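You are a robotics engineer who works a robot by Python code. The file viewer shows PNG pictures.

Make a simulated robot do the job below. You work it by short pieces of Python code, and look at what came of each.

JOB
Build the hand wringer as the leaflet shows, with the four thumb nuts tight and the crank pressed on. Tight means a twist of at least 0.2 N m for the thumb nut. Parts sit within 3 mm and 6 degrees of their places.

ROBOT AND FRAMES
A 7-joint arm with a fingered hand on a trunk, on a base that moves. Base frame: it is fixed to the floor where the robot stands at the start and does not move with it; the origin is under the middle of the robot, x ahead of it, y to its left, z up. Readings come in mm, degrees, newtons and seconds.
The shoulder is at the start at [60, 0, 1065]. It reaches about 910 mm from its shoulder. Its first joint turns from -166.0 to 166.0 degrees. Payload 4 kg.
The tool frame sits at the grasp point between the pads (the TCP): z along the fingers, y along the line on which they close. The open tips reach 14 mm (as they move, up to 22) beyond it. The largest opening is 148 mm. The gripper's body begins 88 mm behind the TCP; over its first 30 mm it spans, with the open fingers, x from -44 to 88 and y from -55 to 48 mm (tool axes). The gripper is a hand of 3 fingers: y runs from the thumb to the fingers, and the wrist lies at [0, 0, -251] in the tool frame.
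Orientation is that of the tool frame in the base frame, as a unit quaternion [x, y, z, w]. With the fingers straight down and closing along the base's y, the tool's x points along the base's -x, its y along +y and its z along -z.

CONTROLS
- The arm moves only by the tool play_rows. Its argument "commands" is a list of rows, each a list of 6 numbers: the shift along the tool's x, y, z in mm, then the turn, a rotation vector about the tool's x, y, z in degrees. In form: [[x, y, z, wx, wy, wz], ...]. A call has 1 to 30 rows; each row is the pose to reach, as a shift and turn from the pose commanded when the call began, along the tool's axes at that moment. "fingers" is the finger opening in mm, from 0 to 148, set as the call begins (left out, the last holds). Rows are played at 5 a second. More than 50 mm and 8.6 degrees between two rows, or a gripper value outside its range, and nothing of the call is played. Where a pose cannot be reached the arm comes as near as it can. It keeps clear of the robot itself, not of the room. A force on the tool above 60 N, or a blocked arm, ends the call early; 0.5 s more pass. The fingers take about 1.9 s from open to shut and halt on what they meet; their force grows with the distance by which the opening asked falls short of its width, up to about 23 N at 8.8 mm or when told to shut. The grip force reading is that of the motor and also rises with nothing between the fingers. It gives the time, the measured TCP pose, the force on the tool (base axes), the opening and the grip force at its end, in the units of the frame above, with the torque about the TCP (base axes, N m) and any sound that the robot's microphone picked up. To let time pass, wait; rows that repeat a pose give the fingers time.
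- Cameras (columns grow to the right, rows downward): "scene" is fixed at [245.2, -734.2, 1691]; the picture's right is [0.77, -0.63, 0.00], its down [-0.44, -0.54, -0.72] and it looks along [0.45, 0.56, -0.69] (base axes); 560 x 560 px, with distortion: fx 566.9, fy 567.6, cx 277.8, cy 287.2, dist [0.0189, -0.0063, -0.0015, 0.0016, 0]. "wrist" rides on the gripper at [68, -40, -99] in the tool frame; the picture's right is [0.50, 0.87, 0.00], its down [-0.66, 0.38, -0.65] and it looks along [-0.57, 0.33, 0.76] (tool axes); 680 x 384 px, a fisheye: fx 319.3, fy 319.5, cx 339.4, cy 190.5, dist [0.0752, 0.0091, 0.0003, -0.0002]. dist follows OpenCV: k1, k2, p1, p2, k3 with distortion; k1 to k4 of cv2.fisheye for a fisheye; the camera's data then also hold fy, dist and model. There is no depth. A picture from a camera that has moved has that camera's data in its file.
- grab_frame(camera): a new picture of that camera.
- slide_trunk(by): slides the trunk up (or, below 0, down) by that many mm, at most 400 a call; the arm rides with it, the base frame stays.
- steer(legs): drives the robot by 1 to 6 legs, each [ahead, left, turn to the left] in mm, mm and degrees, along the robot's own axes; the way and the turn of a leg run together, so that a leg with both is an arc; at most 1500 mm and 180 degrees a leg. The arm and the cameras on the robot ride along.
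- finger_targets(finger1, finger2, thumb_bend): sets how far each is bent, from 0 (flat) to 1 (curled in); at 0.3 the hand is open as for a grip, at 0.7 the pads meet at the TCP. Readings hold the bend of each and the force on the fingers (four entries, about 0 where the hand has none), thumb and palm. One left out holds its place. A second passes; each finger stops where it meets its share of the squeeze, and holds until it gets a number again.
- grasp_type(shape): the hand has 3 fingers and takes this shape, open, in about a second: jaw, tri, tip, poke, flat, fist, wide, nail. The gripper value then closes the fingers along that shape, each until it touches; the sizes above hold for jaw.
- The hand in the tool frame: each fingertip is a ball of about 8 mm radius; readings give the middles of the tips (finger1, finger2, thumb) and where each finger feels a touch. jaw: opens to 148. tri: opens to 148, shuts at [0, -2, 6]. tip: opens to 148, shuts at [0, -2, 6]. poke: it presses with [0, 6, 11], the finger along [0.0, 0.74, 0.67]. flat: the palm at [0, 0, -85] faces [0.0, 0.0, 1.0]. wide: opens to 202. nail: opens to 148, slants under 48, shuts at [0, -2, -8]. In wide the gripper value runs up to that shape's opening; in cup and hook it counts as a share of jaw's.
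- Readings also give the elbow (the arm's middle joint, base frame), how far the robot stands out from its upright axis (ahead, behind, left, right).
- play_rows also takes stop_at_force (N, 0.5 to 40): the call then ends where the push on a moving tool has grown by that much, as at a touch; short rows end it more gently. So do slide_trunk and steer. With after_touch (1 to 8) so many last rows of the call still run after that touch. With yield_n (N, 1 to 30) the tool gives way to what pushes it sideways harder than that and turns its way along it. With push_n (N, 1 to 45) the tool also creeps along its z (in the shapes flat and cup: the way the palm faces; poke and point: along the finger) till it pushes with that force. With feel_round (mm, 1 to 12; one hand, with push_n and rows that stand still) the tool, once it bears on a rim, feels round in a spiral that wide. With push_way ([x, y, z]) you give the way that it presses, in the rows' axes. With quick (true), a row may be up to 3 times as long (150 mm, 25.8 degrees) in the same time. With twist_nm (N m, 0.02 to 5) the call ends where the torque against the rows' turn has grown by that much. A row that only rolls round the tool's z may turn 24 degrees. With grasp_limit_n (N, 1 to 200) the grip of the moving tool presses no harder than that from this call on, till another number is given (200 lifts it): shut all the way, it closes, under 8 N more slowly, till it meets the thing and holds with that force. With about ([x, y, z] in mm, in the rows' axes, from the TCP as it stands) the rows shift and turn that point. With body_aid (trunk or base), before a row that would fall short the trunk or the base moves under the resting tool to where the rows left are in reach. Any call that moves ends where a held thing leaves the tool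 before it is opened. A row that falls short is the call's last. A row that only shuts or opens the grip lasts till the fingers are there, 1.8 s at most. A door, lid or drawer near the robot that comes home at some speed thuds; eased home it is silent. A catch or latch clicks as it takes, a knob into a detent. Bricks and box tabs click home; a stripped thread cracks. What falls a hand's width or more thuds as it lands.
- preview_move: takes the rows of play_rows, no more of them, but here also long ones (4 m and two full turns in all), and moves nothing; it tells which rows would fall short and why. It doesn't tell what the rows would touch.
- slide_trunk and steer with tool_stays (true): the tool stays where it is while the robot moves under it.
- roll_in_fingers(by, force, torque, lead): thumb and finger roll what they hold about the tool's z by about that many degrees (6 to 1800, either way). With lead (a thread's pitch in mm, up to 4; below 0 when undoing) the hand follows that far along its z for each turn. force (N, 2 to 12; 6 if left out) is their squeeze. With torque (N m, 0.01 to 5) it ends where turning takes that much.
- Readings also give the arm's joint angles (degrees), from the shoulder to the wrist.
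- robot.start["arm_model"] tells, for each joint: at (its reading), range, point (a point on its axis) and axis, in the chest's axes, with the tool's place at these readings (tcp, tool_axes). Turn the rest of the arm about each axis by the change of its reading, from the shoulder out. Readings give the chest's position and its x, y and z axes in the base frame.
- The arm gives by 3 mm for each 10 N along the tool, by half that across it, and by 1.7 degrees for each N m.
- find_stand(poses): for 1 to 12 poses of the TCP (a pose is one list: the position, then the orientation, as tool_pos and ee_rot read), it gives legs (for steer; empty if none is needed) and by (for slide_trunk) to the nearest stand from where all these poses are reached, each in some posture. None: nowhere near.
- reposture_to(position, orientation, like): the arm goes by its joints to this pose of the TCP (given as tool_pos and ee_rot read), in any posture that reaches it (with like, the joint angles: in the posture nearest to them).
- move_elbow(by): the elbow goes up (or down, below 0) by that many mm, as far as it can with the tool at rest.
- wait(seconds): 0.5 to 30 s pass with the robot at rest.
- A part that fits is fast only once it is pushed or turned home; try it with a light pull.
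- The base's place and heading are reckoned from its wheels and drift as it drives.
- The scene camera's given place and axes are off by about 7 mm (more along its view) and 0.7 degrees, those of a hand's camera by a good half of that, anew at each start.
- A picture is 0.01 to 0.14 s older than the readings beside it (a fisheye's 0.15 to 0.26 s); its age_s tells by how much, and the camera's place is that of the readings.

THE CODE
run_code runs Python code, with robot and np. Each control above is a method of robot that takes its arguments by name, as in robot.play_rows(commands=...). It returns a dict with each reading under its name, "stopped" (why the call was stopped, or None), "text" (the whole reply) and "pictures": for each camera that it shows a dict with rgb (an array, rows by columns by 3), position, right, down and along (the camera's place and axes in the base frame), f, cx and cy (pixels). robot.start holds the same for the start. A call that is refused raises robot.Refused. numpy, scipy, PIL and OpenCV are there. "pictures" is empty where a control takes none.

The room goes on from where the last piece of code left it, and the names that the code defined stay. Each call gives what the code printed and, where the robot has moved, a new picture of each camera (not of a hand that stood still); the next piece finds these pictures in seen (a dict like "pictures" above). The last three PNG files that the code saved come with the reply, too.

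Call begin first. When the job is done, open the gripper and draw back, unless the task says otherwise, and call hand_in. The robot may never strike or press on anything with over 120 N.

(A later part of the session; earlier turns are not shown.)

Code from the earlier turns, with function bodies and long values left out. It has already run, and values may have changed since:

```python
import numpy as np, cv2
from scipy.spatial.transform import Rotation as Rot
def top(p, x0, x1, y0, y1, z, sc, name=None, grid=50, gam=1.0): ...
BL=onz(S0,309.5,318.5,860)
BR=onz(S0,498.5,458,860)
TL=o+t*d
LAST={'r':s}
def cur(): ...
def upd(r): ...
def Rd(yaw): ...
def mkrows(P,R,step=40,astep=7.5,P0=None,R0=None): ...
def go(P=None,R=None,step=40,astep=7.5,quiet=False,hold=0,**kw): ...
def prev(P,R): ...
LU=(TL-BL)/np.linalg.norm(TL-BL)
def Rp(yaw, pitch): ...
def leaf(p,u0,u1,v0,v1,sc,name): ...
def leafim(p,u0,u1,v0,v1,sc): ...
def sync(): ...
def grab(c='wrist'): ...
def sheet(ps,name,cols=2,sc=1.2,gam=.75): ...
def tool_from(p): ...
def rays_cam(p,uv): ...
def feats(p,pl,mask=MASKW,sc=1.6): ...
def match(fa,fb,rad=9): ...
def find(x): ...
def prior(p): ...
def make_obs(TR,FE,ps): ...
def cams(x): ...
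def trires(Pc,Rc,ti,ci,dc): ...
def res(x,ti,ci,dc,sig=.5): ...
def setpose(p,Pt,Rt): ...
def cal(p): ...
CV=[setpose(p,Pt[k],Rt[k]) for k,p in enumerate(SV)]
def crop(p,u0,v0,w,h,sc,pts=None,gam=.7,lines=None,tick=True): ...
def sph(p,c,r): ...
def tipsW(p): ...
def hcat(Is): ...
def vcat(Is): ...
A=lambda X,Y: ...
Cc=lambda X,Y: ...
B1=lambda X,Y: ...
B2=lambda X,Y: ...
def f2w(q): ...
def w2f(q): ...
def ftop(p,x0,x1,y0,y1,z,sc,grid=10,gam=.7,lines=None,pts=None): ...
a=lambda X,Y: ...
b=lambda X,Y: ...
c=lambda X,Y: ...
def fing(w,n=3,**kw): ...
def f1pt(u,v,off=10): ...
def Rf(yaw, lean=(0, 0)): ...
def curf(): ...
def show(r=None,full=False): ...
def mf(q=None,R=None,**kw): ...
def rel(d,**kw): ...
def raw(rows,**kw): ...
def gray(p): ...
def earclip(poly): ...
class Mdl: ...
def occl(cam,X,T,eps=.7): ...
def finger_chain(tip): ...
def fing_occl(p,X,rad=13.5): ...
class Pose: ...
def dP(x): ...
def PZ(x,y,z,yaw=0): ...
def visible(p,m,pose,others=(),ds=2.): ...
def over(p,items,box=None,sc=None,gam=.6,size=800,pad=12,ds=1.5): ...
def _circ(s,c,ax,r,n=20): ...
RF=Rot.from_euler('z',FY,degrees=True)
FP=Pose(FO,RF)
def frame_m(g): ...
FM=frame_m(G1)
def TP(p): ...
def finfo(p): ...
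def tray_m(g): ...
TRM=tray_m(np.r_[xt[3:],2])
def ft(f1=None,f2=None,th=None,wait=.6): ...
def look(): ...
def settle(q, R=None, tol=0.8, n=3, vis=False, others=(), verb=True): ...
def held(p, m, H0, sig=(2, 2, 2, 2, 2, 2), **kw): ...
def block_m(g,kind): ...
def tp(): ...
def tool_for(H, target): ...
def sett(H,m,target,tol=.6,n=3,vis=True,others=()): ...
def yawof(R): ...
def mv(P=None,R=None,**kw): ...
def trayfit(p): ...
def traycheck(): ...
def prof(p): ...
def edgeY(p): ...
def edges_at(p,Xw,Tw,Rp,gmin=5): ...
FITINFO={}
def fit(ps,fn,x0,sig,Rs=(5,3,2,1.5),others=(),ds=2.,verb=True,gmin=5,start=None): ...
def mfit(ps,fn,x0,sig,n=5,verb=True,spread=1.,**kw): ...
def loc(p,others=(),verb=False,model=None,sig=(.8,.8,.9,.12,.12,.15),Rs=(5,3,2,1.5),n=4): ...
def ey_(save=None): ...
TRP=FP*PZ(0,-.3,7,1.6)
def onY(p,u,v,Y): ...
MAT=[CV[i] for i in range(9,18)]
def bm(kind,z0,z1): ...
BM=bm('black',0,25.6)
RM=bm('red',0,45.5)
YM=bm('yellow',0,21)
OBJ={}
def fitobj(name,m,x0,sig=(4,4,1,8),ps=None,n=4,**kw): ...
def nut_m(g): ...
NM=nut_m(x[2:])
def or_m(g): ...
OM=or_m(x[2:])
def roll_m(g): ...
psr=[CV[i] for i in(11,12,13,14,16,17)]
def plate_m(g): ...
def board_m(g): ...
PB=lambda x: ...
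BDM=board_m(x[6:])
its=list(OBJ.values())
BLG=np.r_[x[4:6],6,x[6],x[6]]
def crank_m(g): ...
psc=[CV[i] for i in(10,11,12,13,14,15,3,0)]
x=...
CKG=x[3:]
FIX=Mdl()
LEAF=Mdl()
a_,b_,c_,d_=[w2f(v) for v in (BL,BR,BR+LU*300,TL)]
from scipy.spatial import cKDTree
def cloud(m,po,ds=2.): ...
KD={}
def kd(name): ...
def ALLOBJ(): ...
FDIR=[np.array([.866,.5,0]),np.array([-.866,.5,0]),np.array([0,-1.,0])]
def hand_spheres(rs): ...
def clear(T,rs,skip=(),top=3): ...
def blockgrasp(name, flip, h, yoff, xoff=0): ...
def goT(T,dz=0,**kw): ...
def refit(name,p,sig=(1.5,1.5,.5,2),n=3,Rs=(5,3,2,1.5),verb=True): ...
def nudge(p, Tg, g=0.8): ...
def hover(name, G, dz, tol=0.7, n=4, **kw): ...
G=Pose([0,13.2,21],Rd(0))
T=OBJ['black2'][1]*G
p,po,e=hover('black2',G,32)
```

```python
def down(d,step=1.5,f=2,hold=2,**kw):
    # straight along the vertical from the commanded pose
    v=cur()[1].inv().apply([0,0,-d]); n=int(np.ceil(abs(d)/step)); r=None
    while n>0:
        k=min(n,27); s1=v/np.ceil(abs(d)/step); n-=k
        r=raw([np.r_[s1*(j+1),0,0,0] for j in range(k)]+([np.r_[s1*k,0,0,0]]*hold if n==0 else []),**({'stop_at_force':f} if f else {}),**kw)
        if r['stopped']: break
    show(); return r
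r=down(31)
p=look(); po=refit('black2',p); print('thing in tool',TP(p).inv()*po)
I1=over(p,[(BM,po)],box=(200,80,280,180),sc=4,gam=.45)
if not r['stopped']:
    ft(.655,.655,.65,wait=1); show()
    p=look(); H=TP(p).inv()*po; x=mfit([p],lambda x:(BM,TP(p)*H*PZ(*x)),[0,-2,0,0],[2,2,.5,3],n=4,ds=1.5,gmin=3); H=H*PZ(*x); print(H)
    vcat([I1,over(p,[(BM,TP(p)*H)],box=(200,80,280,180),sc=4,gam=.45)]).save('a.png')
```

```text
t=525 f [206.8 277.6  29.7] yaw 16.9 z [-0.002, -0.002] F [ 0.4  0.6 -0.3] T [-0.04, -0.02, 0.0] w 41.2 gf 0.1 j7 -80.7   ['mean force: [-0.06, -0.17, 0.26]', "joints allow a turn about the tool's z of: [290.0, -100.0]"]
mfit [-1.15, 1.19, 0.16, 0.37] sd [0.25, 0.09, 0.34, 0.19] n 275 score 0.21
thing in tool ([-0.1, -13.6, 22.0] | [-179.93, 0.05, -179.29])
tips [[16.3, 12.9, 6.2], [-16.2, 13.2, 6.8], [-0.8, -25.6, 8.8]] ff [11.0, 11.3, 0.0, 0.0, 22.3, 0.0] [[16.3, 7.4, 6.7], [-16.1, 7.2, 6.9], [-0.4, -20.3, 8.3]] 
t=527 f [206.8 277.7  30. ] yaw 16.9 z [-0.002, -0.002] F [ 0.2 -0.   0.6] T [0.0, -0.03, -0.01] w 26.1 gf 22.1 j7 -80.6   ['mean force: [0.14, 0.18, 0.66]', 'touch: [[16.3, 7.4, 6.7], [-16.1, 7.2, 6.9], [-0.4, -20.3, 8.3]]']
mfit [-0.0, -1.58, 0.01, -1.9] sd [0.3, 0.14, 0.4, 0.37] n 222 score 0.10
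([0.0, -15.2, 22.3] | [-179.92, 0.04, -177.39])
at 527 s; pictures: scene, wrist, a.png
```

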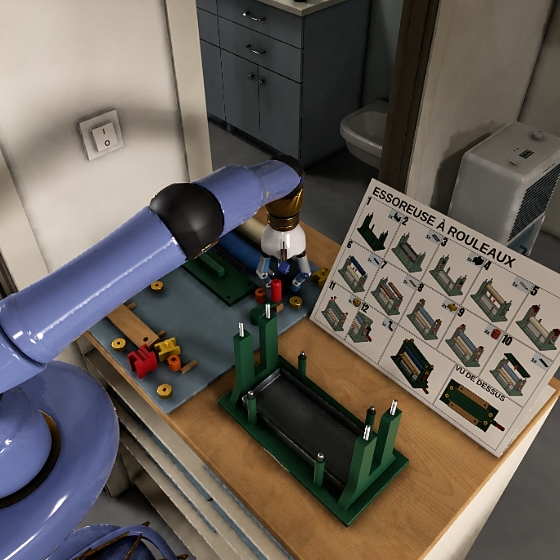

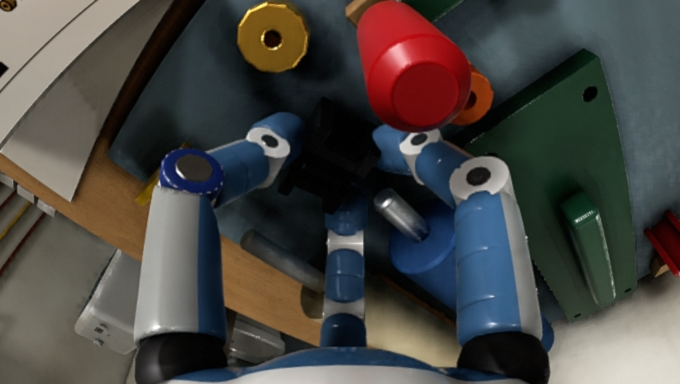

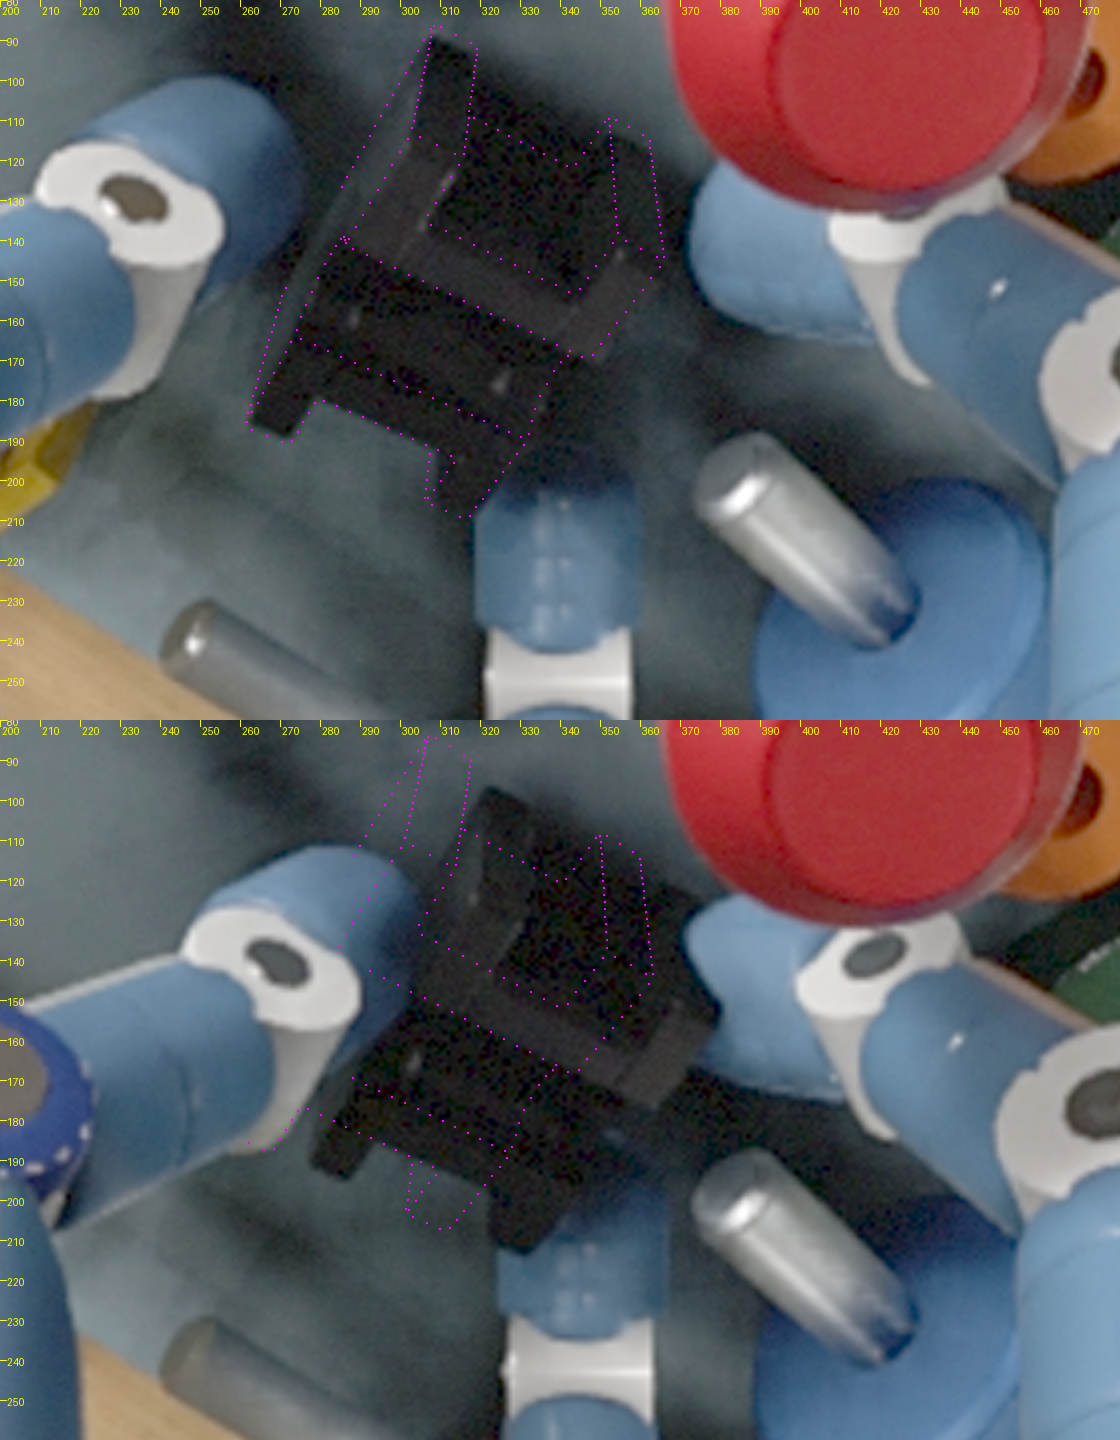

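```python
r=down(-20,step=3,f=None); print(r['finger forces'],r.get('touch'))
mf(curf()*[1,1,0]+[0,0,150],step=20,quiet=True)
mf([120,230,260],Rf(0),step=25,quiet=True)
mf([0,-118.5,255],Rf(0),step=25,hold=3); print(LAST['r'].get('touch'),LAST['r']['elbow'])
p=look()
H=Pose([0,-6.5,22],Rd(0))
def heldfit(p,m,H,sig=(1.5,1,1.5,3,3,2),n=5,piv=13,verb=True,**kw):
    A_=PZ(0,0,piv)
    x=mfit([p],lambda x:(m,TP(p)*H*A_*dP(x)*A_.inv()),np.zeros(6),sig,n=n,ds=1.2,gmin=3,verb=verb,**kw); return H*A_*dP(x)*A_.inv()
H=heldfit(p,BM,H); print(H)
p=loc(p,[(BM,TP(p)*H)],verb=True); print(FP.inv()*TP(p)*H)
over(p,[(BM,TP(p)*H),(FM,FP)],box=(200,0,280,240),sc=5,gam=.45).save('a.png')
```

```text
t=529 f [207.7 276.2  49.7] yaw 16.9 z [-0.002, -0.002] F [ 0.6  0.8 -0.5] T [-0.02, 0.0, 0.0] w 26.1 gf 22.0 j7 -81.2   ['mean force: [0.09, -0.03, 0.06]', 'touch: [[15.8, 7.3, 6.8], [-15.3, 7.6, 6.7], [-0.4, -19.1, 8.0]]', "joints allow a turn about the tool's z of: [290.0, -100.0]"]
[11.1, 11.1, 0.0, 0.1, 22.2, 0.0] [[15.8, 7.3, 6.8], [-15.3, 7.6, 6.7], [-0.4, -19.1, 8.0]]
t=536 f [  -2.2 -117.8  254.2] yaw -0.2 z [0.002, 0.004] F [-0.4  0.2 -0.4] T [0.0, 0.01, 0.01] w 26.1 gf 22.8 j7 -113.0   ['mean force: [0.07, -0.28, 0.04]', 'touch: [[15.0, 8.6, 7.0], [-15.7, 6.9, 7.2], [-0.3, -20.5, 7.3]]', "joints allow a turn about the tool's z of: [310.0, -70.0]"]
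[[15.0, 8.6, 7.0], [-15.7, 6.9, 7.2], [-0.3, -20.5, 7.3]] [317.3, -368.2, 1395.7]
mfit [1.03, -0.09, 0.28, -0.18, 0.73, -0.51] sd [0.18, 0.1, 0.27, 0.28, 0.41, 0.15] n 291 score 0.42
([-0.9, -6.6, 21.7] | [179.81, -0.73, -179.49])
mfit [1.35, 0.55, -0.09, -0.06, -0.04, 0.1] sd [0.14, 0.11, 0.21, 0.04, 0.04, 0.02] n 939 score 0.61
([-0.1, -123.6, 233.1] | [-0.03, 0.54, -0.61])
at 536 s; pictures: scene, wrist, a.png
```

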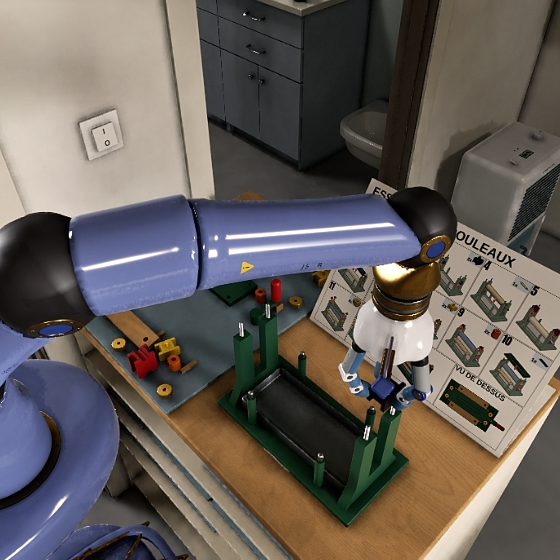

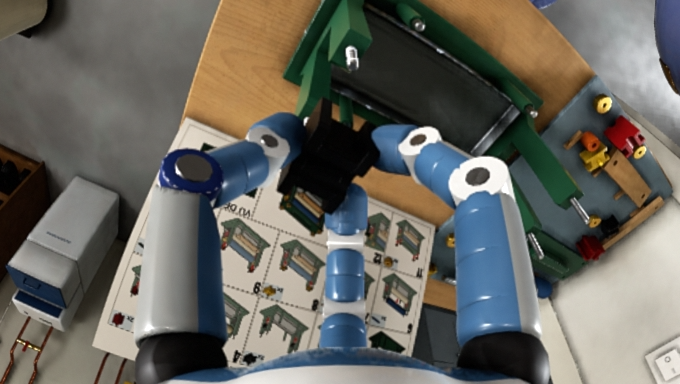

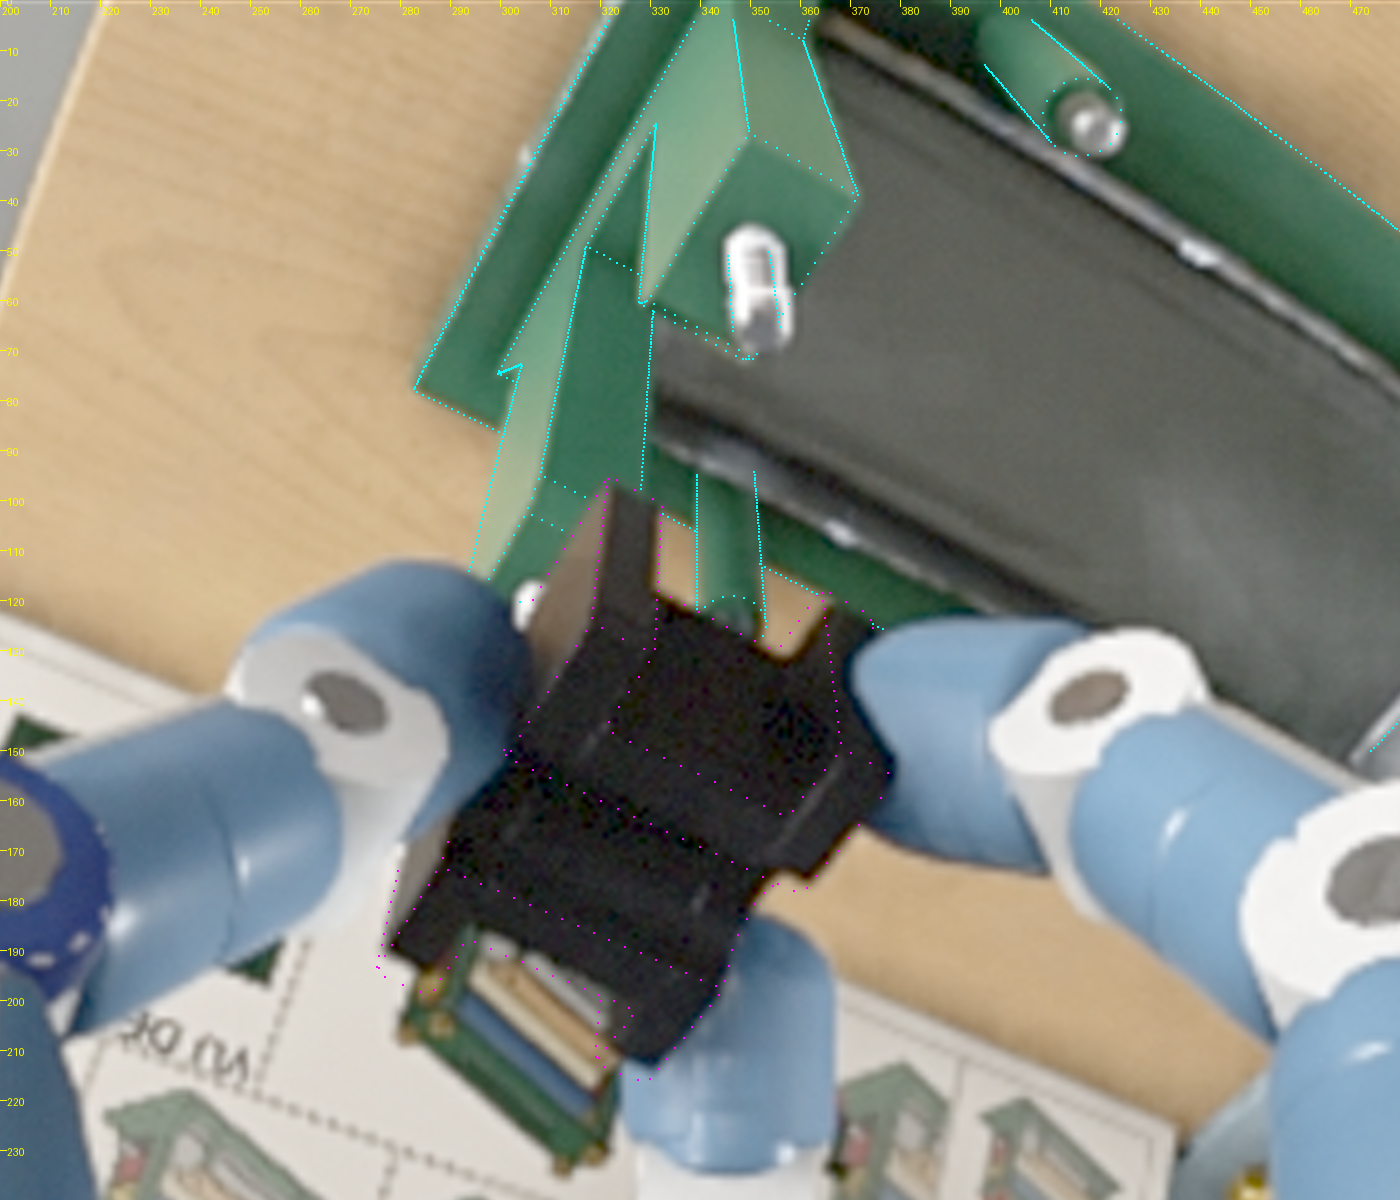

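```python
A_=PZ(0,0,13)
x=fit([p],lambda x:(block_m(np.r_[x[6:10],0,x[10]],'black'),TP(p)*H*A_*dP(x)*A_.inv()),np.r_[np.zeros(6),12.5,20.3,8.35,13.7,25.6],[1,.3,.5,1,1,1,1,1,.5,.3,1],ds=1,gmin=3,Rs=(4,3,2,1.5))
BG=x[6:10].copy(); BM=block_m(np.r_[BG,0,x[10]],'black'); H=H*A_*dP(x)*A_.inv(); print(H)
WY=125.2
def sett(H,m,target,tol=.35,n=6,others=(),tolx=None,atol=.5):
    q,Rq=tool_for(H,target); Tg=Pose(f2w(q),Rq)
    for i in range(n+1):
        p=look(); p=loc(p,[(m,TP(p)*H)]+list(others),n=3)
        e=target.P-(FP.inv()*TP(p)*H).P; er=(p['Rt'].inv()*Rq).as_rotvec(degrees=True)
        if (abs(e[1])<tol and abs(e[0])<(tolx or tol) and abs(e[2])<1.5 and np.abs(er).max()<atol) or i==n: break
        nudge(p,Tg,.85 if i==0 else .7)
    print('sett',i,FP.inv()*TP(p)*H,np.round(p.get('corr',[0]),1).tolist()); return p
q,Rq=tool_for(H,PZ(0,-WY,205)); mf(q,Rq,step=5,hold=2,quiet=True)
p=sett(H,BM,PZ(0,-WY,204),tol=.8,n=2)
down(31,step=2)
p=sett(H,BM,PZ(0,-WY,172.5),tolx=.7)
over(p,[(BM,TP(p)*H),(FM,FP)],box=(220,20,240,220),sc=5,gam=.45).save('a.png')
```

```text
fit [-0.42, 0.15, 0.16, 0.42, -0.08, -0.73, 12.26, 19.41, 8.76, 13.89, 24.75] sd [0.28, 0.14, 0.43, 0.29, 0.41, 0.18, 0.15, 0.18, 0.08, 0.08, 0.37] n 294 / 332 score 0.52
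([-0.5, -6.4, 21.6] | [-179.78, -0.65, -178.76])
sett 1 ([0.8, -125.1, 204.4] | [-0.04, 0.16, 0.15]) [0.3, 0.2, -1.0, -0.2, 0.0, 0.0]
t=543 f [  -2.1 -119.1  193.8] yaw 1.4 z [0.008, -0.002] F [-0.8 -0.1 -0.3] T [-0.04, 0.01, 0.01] w 25.9 gf 22.2 j7 -112.5   ['mean force: [0.11, -0.33, -0.28]', 'touch: [[14.7, 8.3, 6.0], [-15.7, 6.8, 6.5], [0.4, -21.4, 7.6]]', "joints allow a turn about the tool's z of: [340.0, -80.0]"]
sett 0 ([-0.4, -125.5, 172.0] | [-0.04, 0.15, 0.16]) [0.3, 0.1, -0.8, -0.1, 0.0, -0.0]
at 543 s; pictures: scene, wrist, a.png
```

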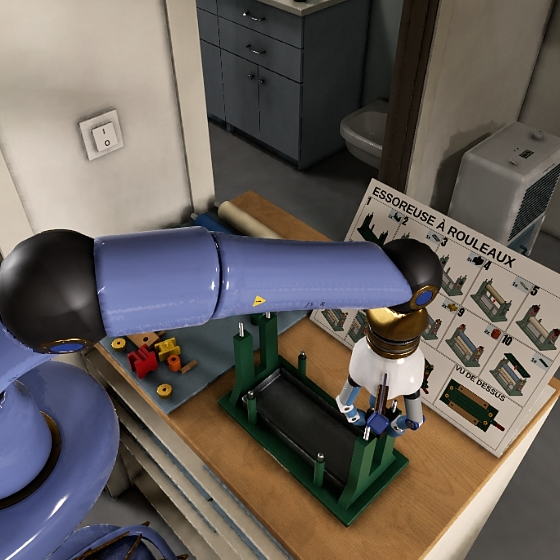

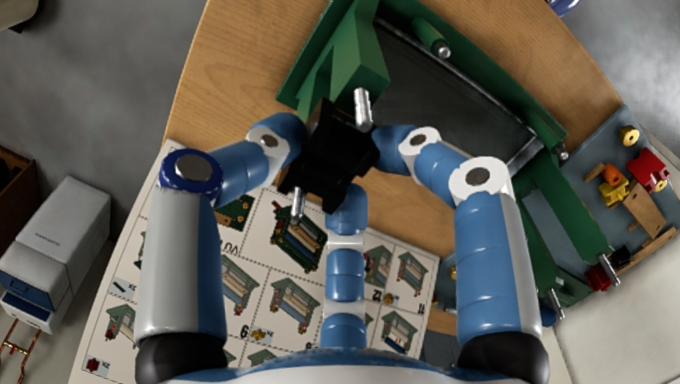

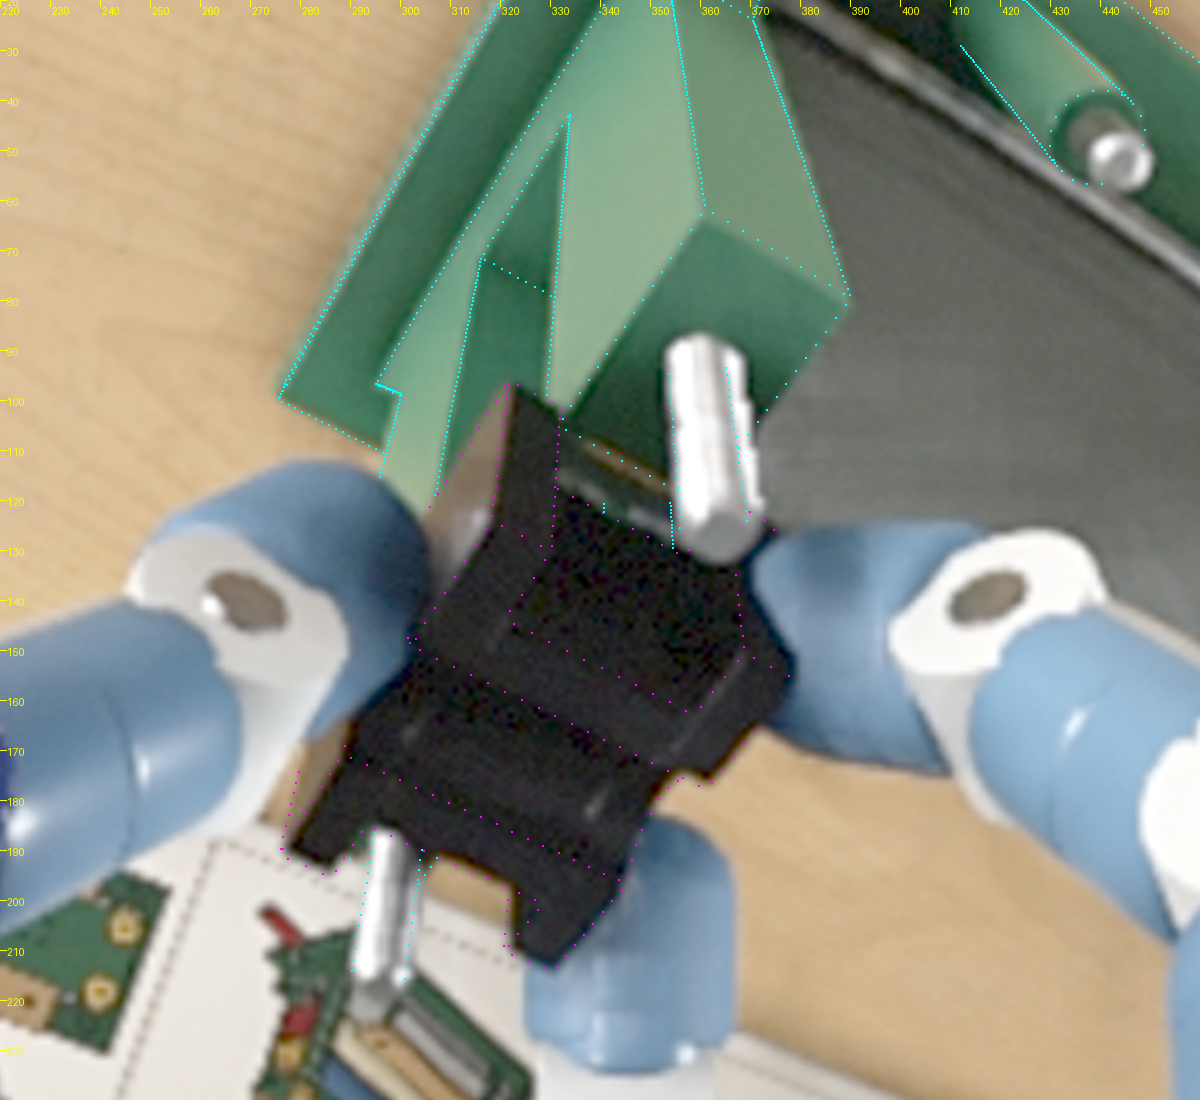

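```python
r=down(20,step=1,f=3)
if not r['stopped']:
    p=sett(H,BM,PZ(0,-WY,152),tol=.7,n=2)
    r=down(50,step=2,f=3)
    p=look(); p=loc(p,[(BM,TP(p)*H)]); print(FP.inv()*TP(p)*H)
    over(p,[(BM,TP(p)*H),(FM,FP)],box=(0,0,680,384),sc=2.2,gam=.45).save('a.png')
    crop(grab('scene'),320,340,120,160,7,tick=False).save('b.png')
```

```text
t=545 f [  -2.1 -119.7  190.7] yaw 1.4 z [0.008, -0.002] F [-0.   1.2 -1.2] T [0.0, 0.02, 0.01] w 25.8 gf 22.4 j7 -112.4 | stop: stopped in row 7: the force on the tool changed by as much as was asked; the commanded pose now lies on the row's line, as far along as the tool got ['touch: [[14.8, 8.0, 6.0], [-15.1, 7.6, 6.0], [-0.1, -21.1, 8.1]]', "joints allow a turn about the tool's z of: [340.0, -80.0]", "stopped in row 7: the force on the tool changed by as much as was asked; the commanded pose now lies on the row's line, as far along as the tool got"]
at 545 s; pictures: scene, wrist
```

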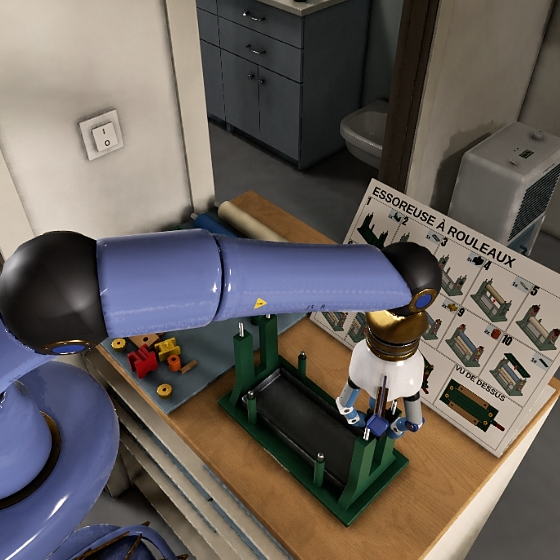

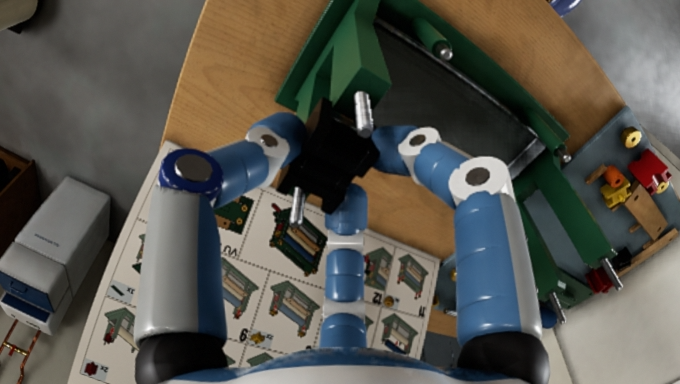

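```python
def where(m,H,others=(),box=(220,20,240,220),sc=5,save='a.png',**kw):
    p=look(); p=loc(p,[(m,TP(p)*H)]+list(others)); print('held at',FP.inv()*TP(p)*H,np.round(p['corr'],1).tolist())
    if save: over(p,[(m,TP(p)*H),(FM,FP)]+list(others),box=box,sc=sc,gam=.45).save(save)
    return p
p=where(BM,H); H2=heldfit(p,BM,H,sig=(.7,.5,.7,1,1,1),n=2); print(FP.inv()*TP(p)*H2)
```

```text
held at ([-0.1, -125.4, 167.8] | [-0.03, 0.17, 0.17]) [0.4, 0.9, -1.0, -0.1, 0.0, 0.1]
mfit [-0.13, -0.18, 0.24, 0.31, 0.31, -0.01] sd [0.15, 0.08, 0.22, 0.27, 0.34, 0.15] n 279 score 0.50
([-0.3, -125.5, 168.0] | [0.28, 0.48, 0.16])
at 545 s; pictures: a.png
```

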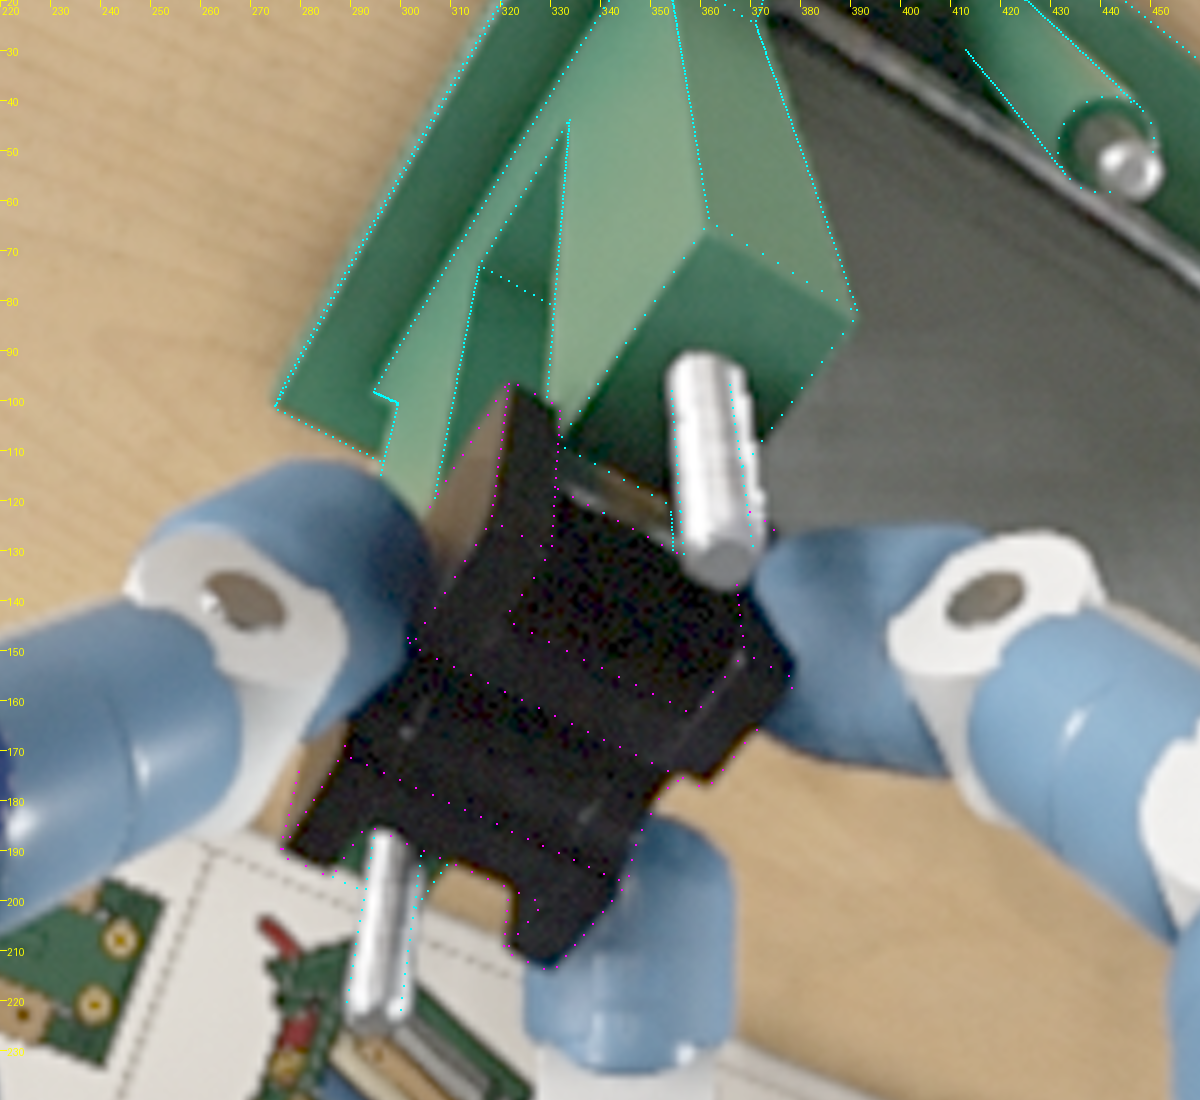

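```python
r=down(8,step=.5,f=5); r=upd(robot.wait(seconds=1)); show()
p=where(BM,H)
```

```text
t=548 f [  -1.1 -118.9  182.8] yaw 1.3 z [0.008, -0.002] F [-0.5  0.9 -0.4] T [0.04, 0.03, -0.02] w 25.8 gf 22.9 j7 -112.1   ['mean force: [-0.08, 0.55, 0.05]', 'touch: [[14.8, 8.5, 7.4], [-14.9, 7.8, 7.3], [0.4, -20.5, 8.3]]', "joints allow a turn about the tool's z of: [340.0, -80.0]"]
t=550 f [  -1.1 -118.9  182.8] yaw 1.3 z [0.008, -0.002] F [-0.7  0.2  0.5] T [0.01, -0.01, -0.05] w 25.8 gf 23.0 j7 -112.1   ['mean force: [-0.42, 0.55, -0.25]', 'touch: [[15.6, 8.2, 6.9], [-15.3, 7.4, 6.7], [0.6, -21.9, 7.9]]']
held at ([0.9, -125.5, 160.3] | [-0.01, 0.17, 0.13]) [1.0, -0.1, -0.8, -0.1, -0.0, 0.1]
at 550 s; pictures: scene, wrist, a.png
```

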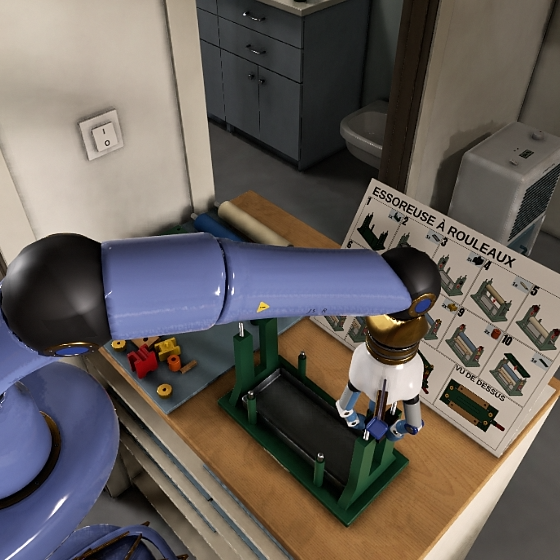

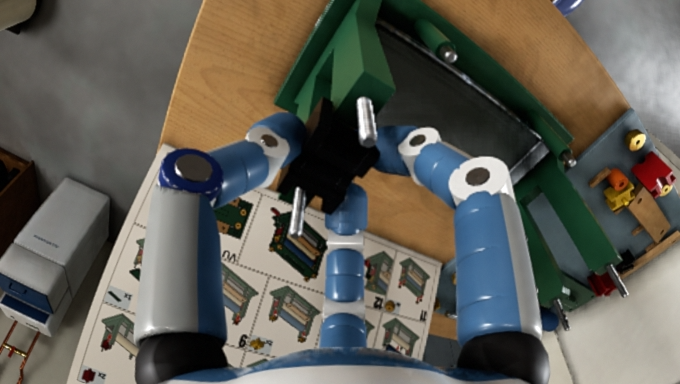

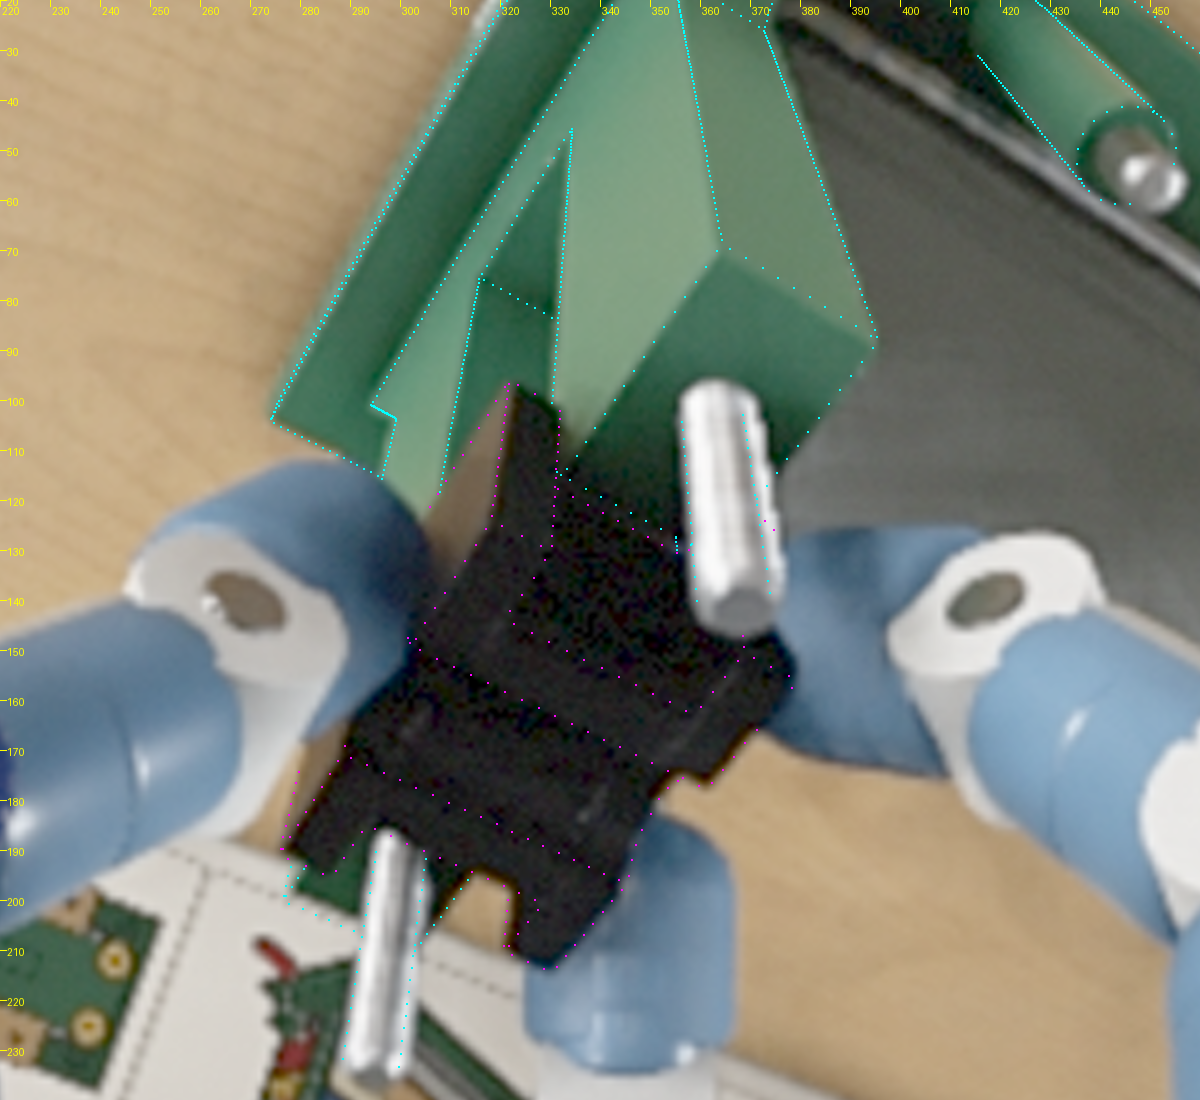

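```python
raw([[.3,.4,0,0,0,0]]*2)
r=down(30,step=2,f=5)
if not r['stopped']:
    p=where(BM,H,save=None)
    r=down(28,step=1.5,f=4)
p=where(BM,H,box=(0,0,680,384),sc=2.2)
crop(grab('scene'),320,340,120,160,7,tick=False).save('b.png')
```

```text
t=554 f [  -1.1 -118.8  151.7] yaw 1.4 z [0.008, -0.002] F [0.5 0.7 0.6] T [-0.02, 0.01, 0.04] w 25.8 gf 22.7 j7 -111.0   ['mean force: [0.3, 0.18, -0.47]', 'touch: [[15.2, 8.1, 6.6], [-15.8, 6.9, 6.6], [0.8, -20.8, 8.0]]', "joints allow a turn about the tool's z of: [340.0, -80.0]"]
held at ([0.5, -125.1, 129.8] | [0.01, 0.18, 0.17]) [0.9, -0.1, -0.4, -0.1, -0.0, -0.0]
t=558 f [  -0.6 -118.3  124.7] yaw 1.4 z [0.008, -0.002] F [-0.4 -0.5 -1.4] T [0.0, 0.0, 0.01] w 25.6 gf 22.6 j7 -109.9   ['mean force: [-0.21, -0.05, -0.22]', 'touch: [[14.8, 6.7, 6.4], [-14.7, 6.5, 7.6], [0.7, -21.2, 8.6]]', "joints allow a turn about the tool's z of: [340.0, -80.0]"]
held at ([1.1, -125.0, 102.4] | [0.0, 0.23, 0.19]) [1.2, -0.1, -0.8, -0.1, -0.0, 0.1]
at 558 s; pictures: scene, wrist, a.png, b.png
```

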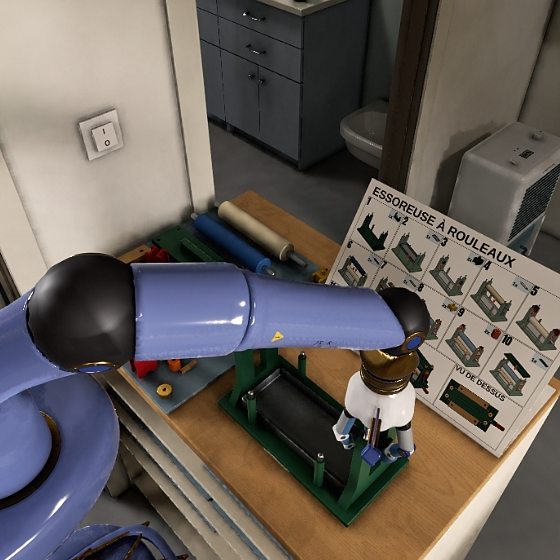

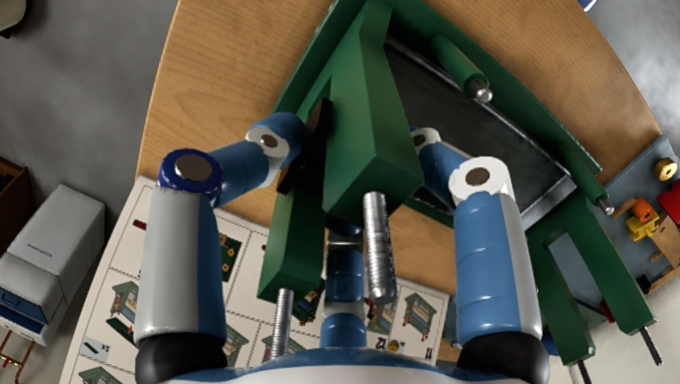

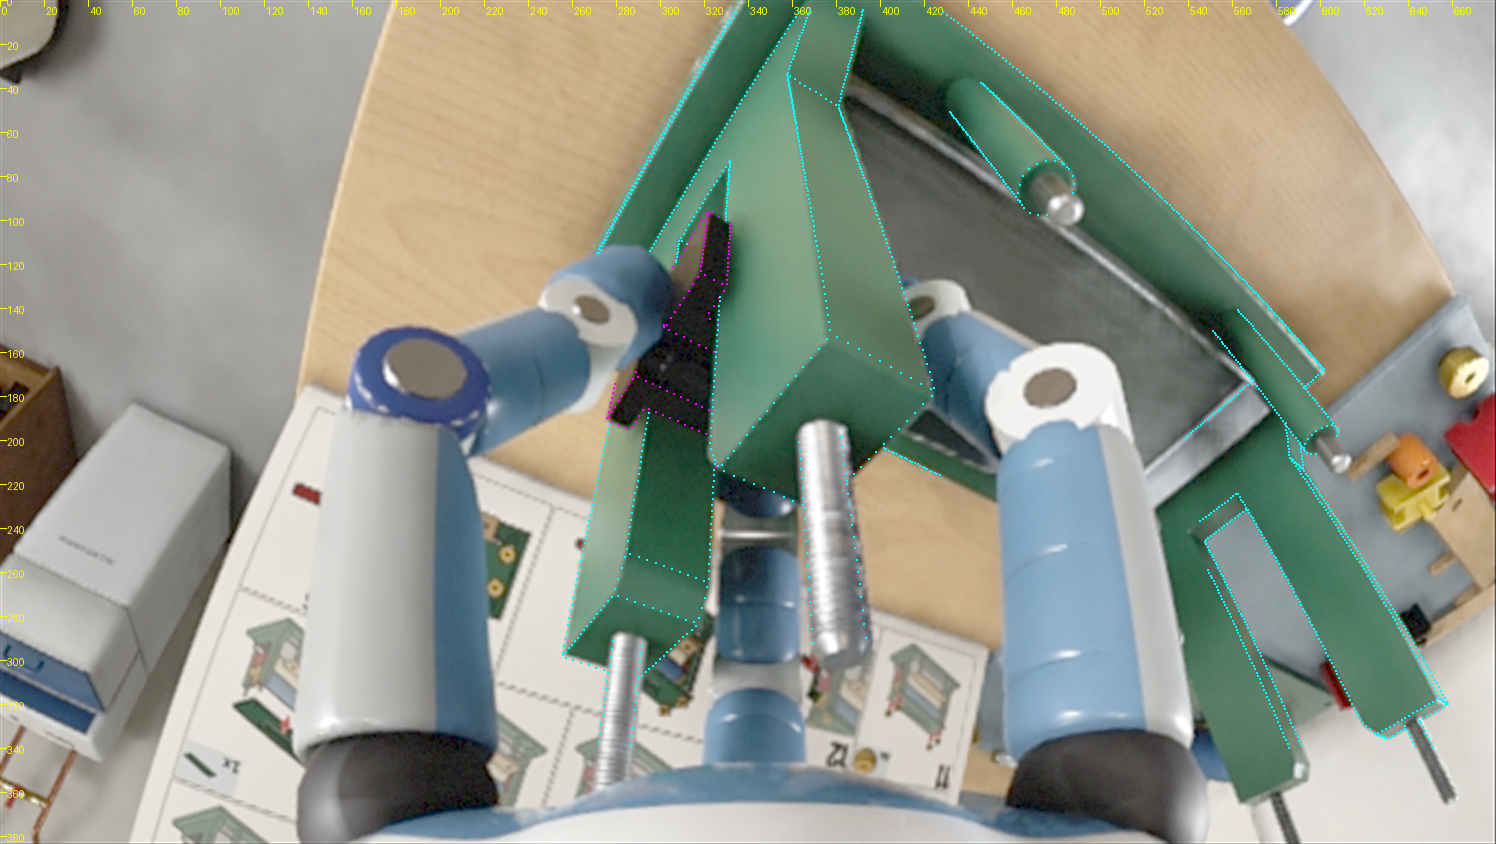

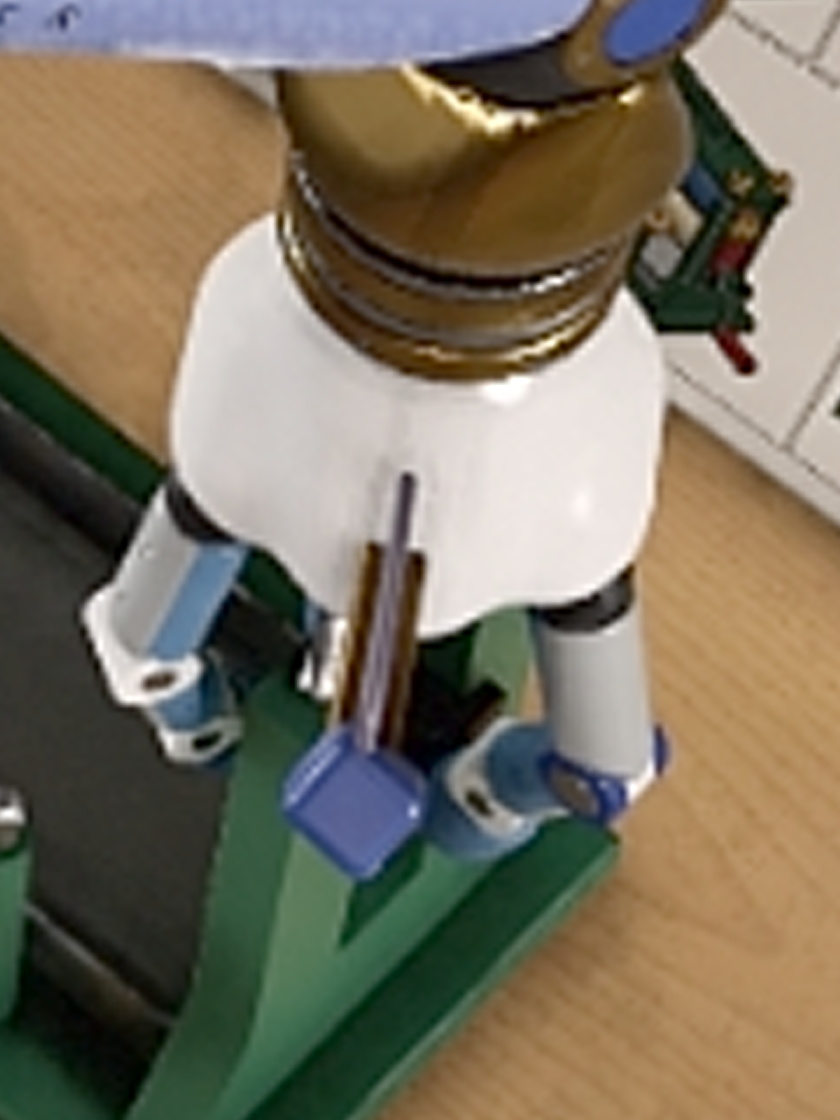

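```python
r=down(7,step=.8,f=3)
r=upd(robot.finger_targets(finger1=.6,finger2=.6,thumb_bend=.56)); show(); r=upd(robot.wait(seconds=.7)); show(); print(r['fingertips'])
BT=FP*PZ(0,-WY,55)
p=loc(look(),[(BM,BT)]); over(p,[(BM,BT),(FM,FP)],box=(220,0,240,220),sc=5,gam=.45).save('a.png')
```

```text
t=560 f [  -1.1 -118.7  119.2] yaw 1.3 z [0.008, -0.002] F [ 0.6  0.8 -0.3] T [-0.02, 0.03, -0.05] w 25.6 gf 22.9 j7 -109.7   ['mean force: [0.07, 0.86, -0.19]', 'touch: [[15.1, 7.6, 7.4], [-14.6, 6.2, 6.5], [0.2, -21.0, 8.0]]', "joints allow a turn about the tool's z of: [340.0, -80.0]"]
t=562 f [  -1.  -119.1  118.9] yaw 1.4 z [0.008, -0.002] F [-0.5  0.3 -0.4] T [0.02, -0.02, -0.02] w 37.9 gf 0.0 j7 -109.8   ['mean force: [-0.08, 0.45, 0.07]']
t=562 f [  -1.  -119.1  119. ] yaw 1.4 z [0.008, -0.002] F [0.2 0.4 0.9] T [0.01, 0.01, 0.01] w 37.8 gf 0.0 j7 -109.8   ['mean force: [0.02, -0.05, 0.0]']
[[22.5, 12.8, 6.1], [-22.5, 14.0, 6.4], [-0.3, -34.4, 5.9]]
at 562 s; pictures: scene, wrist, a.png
```

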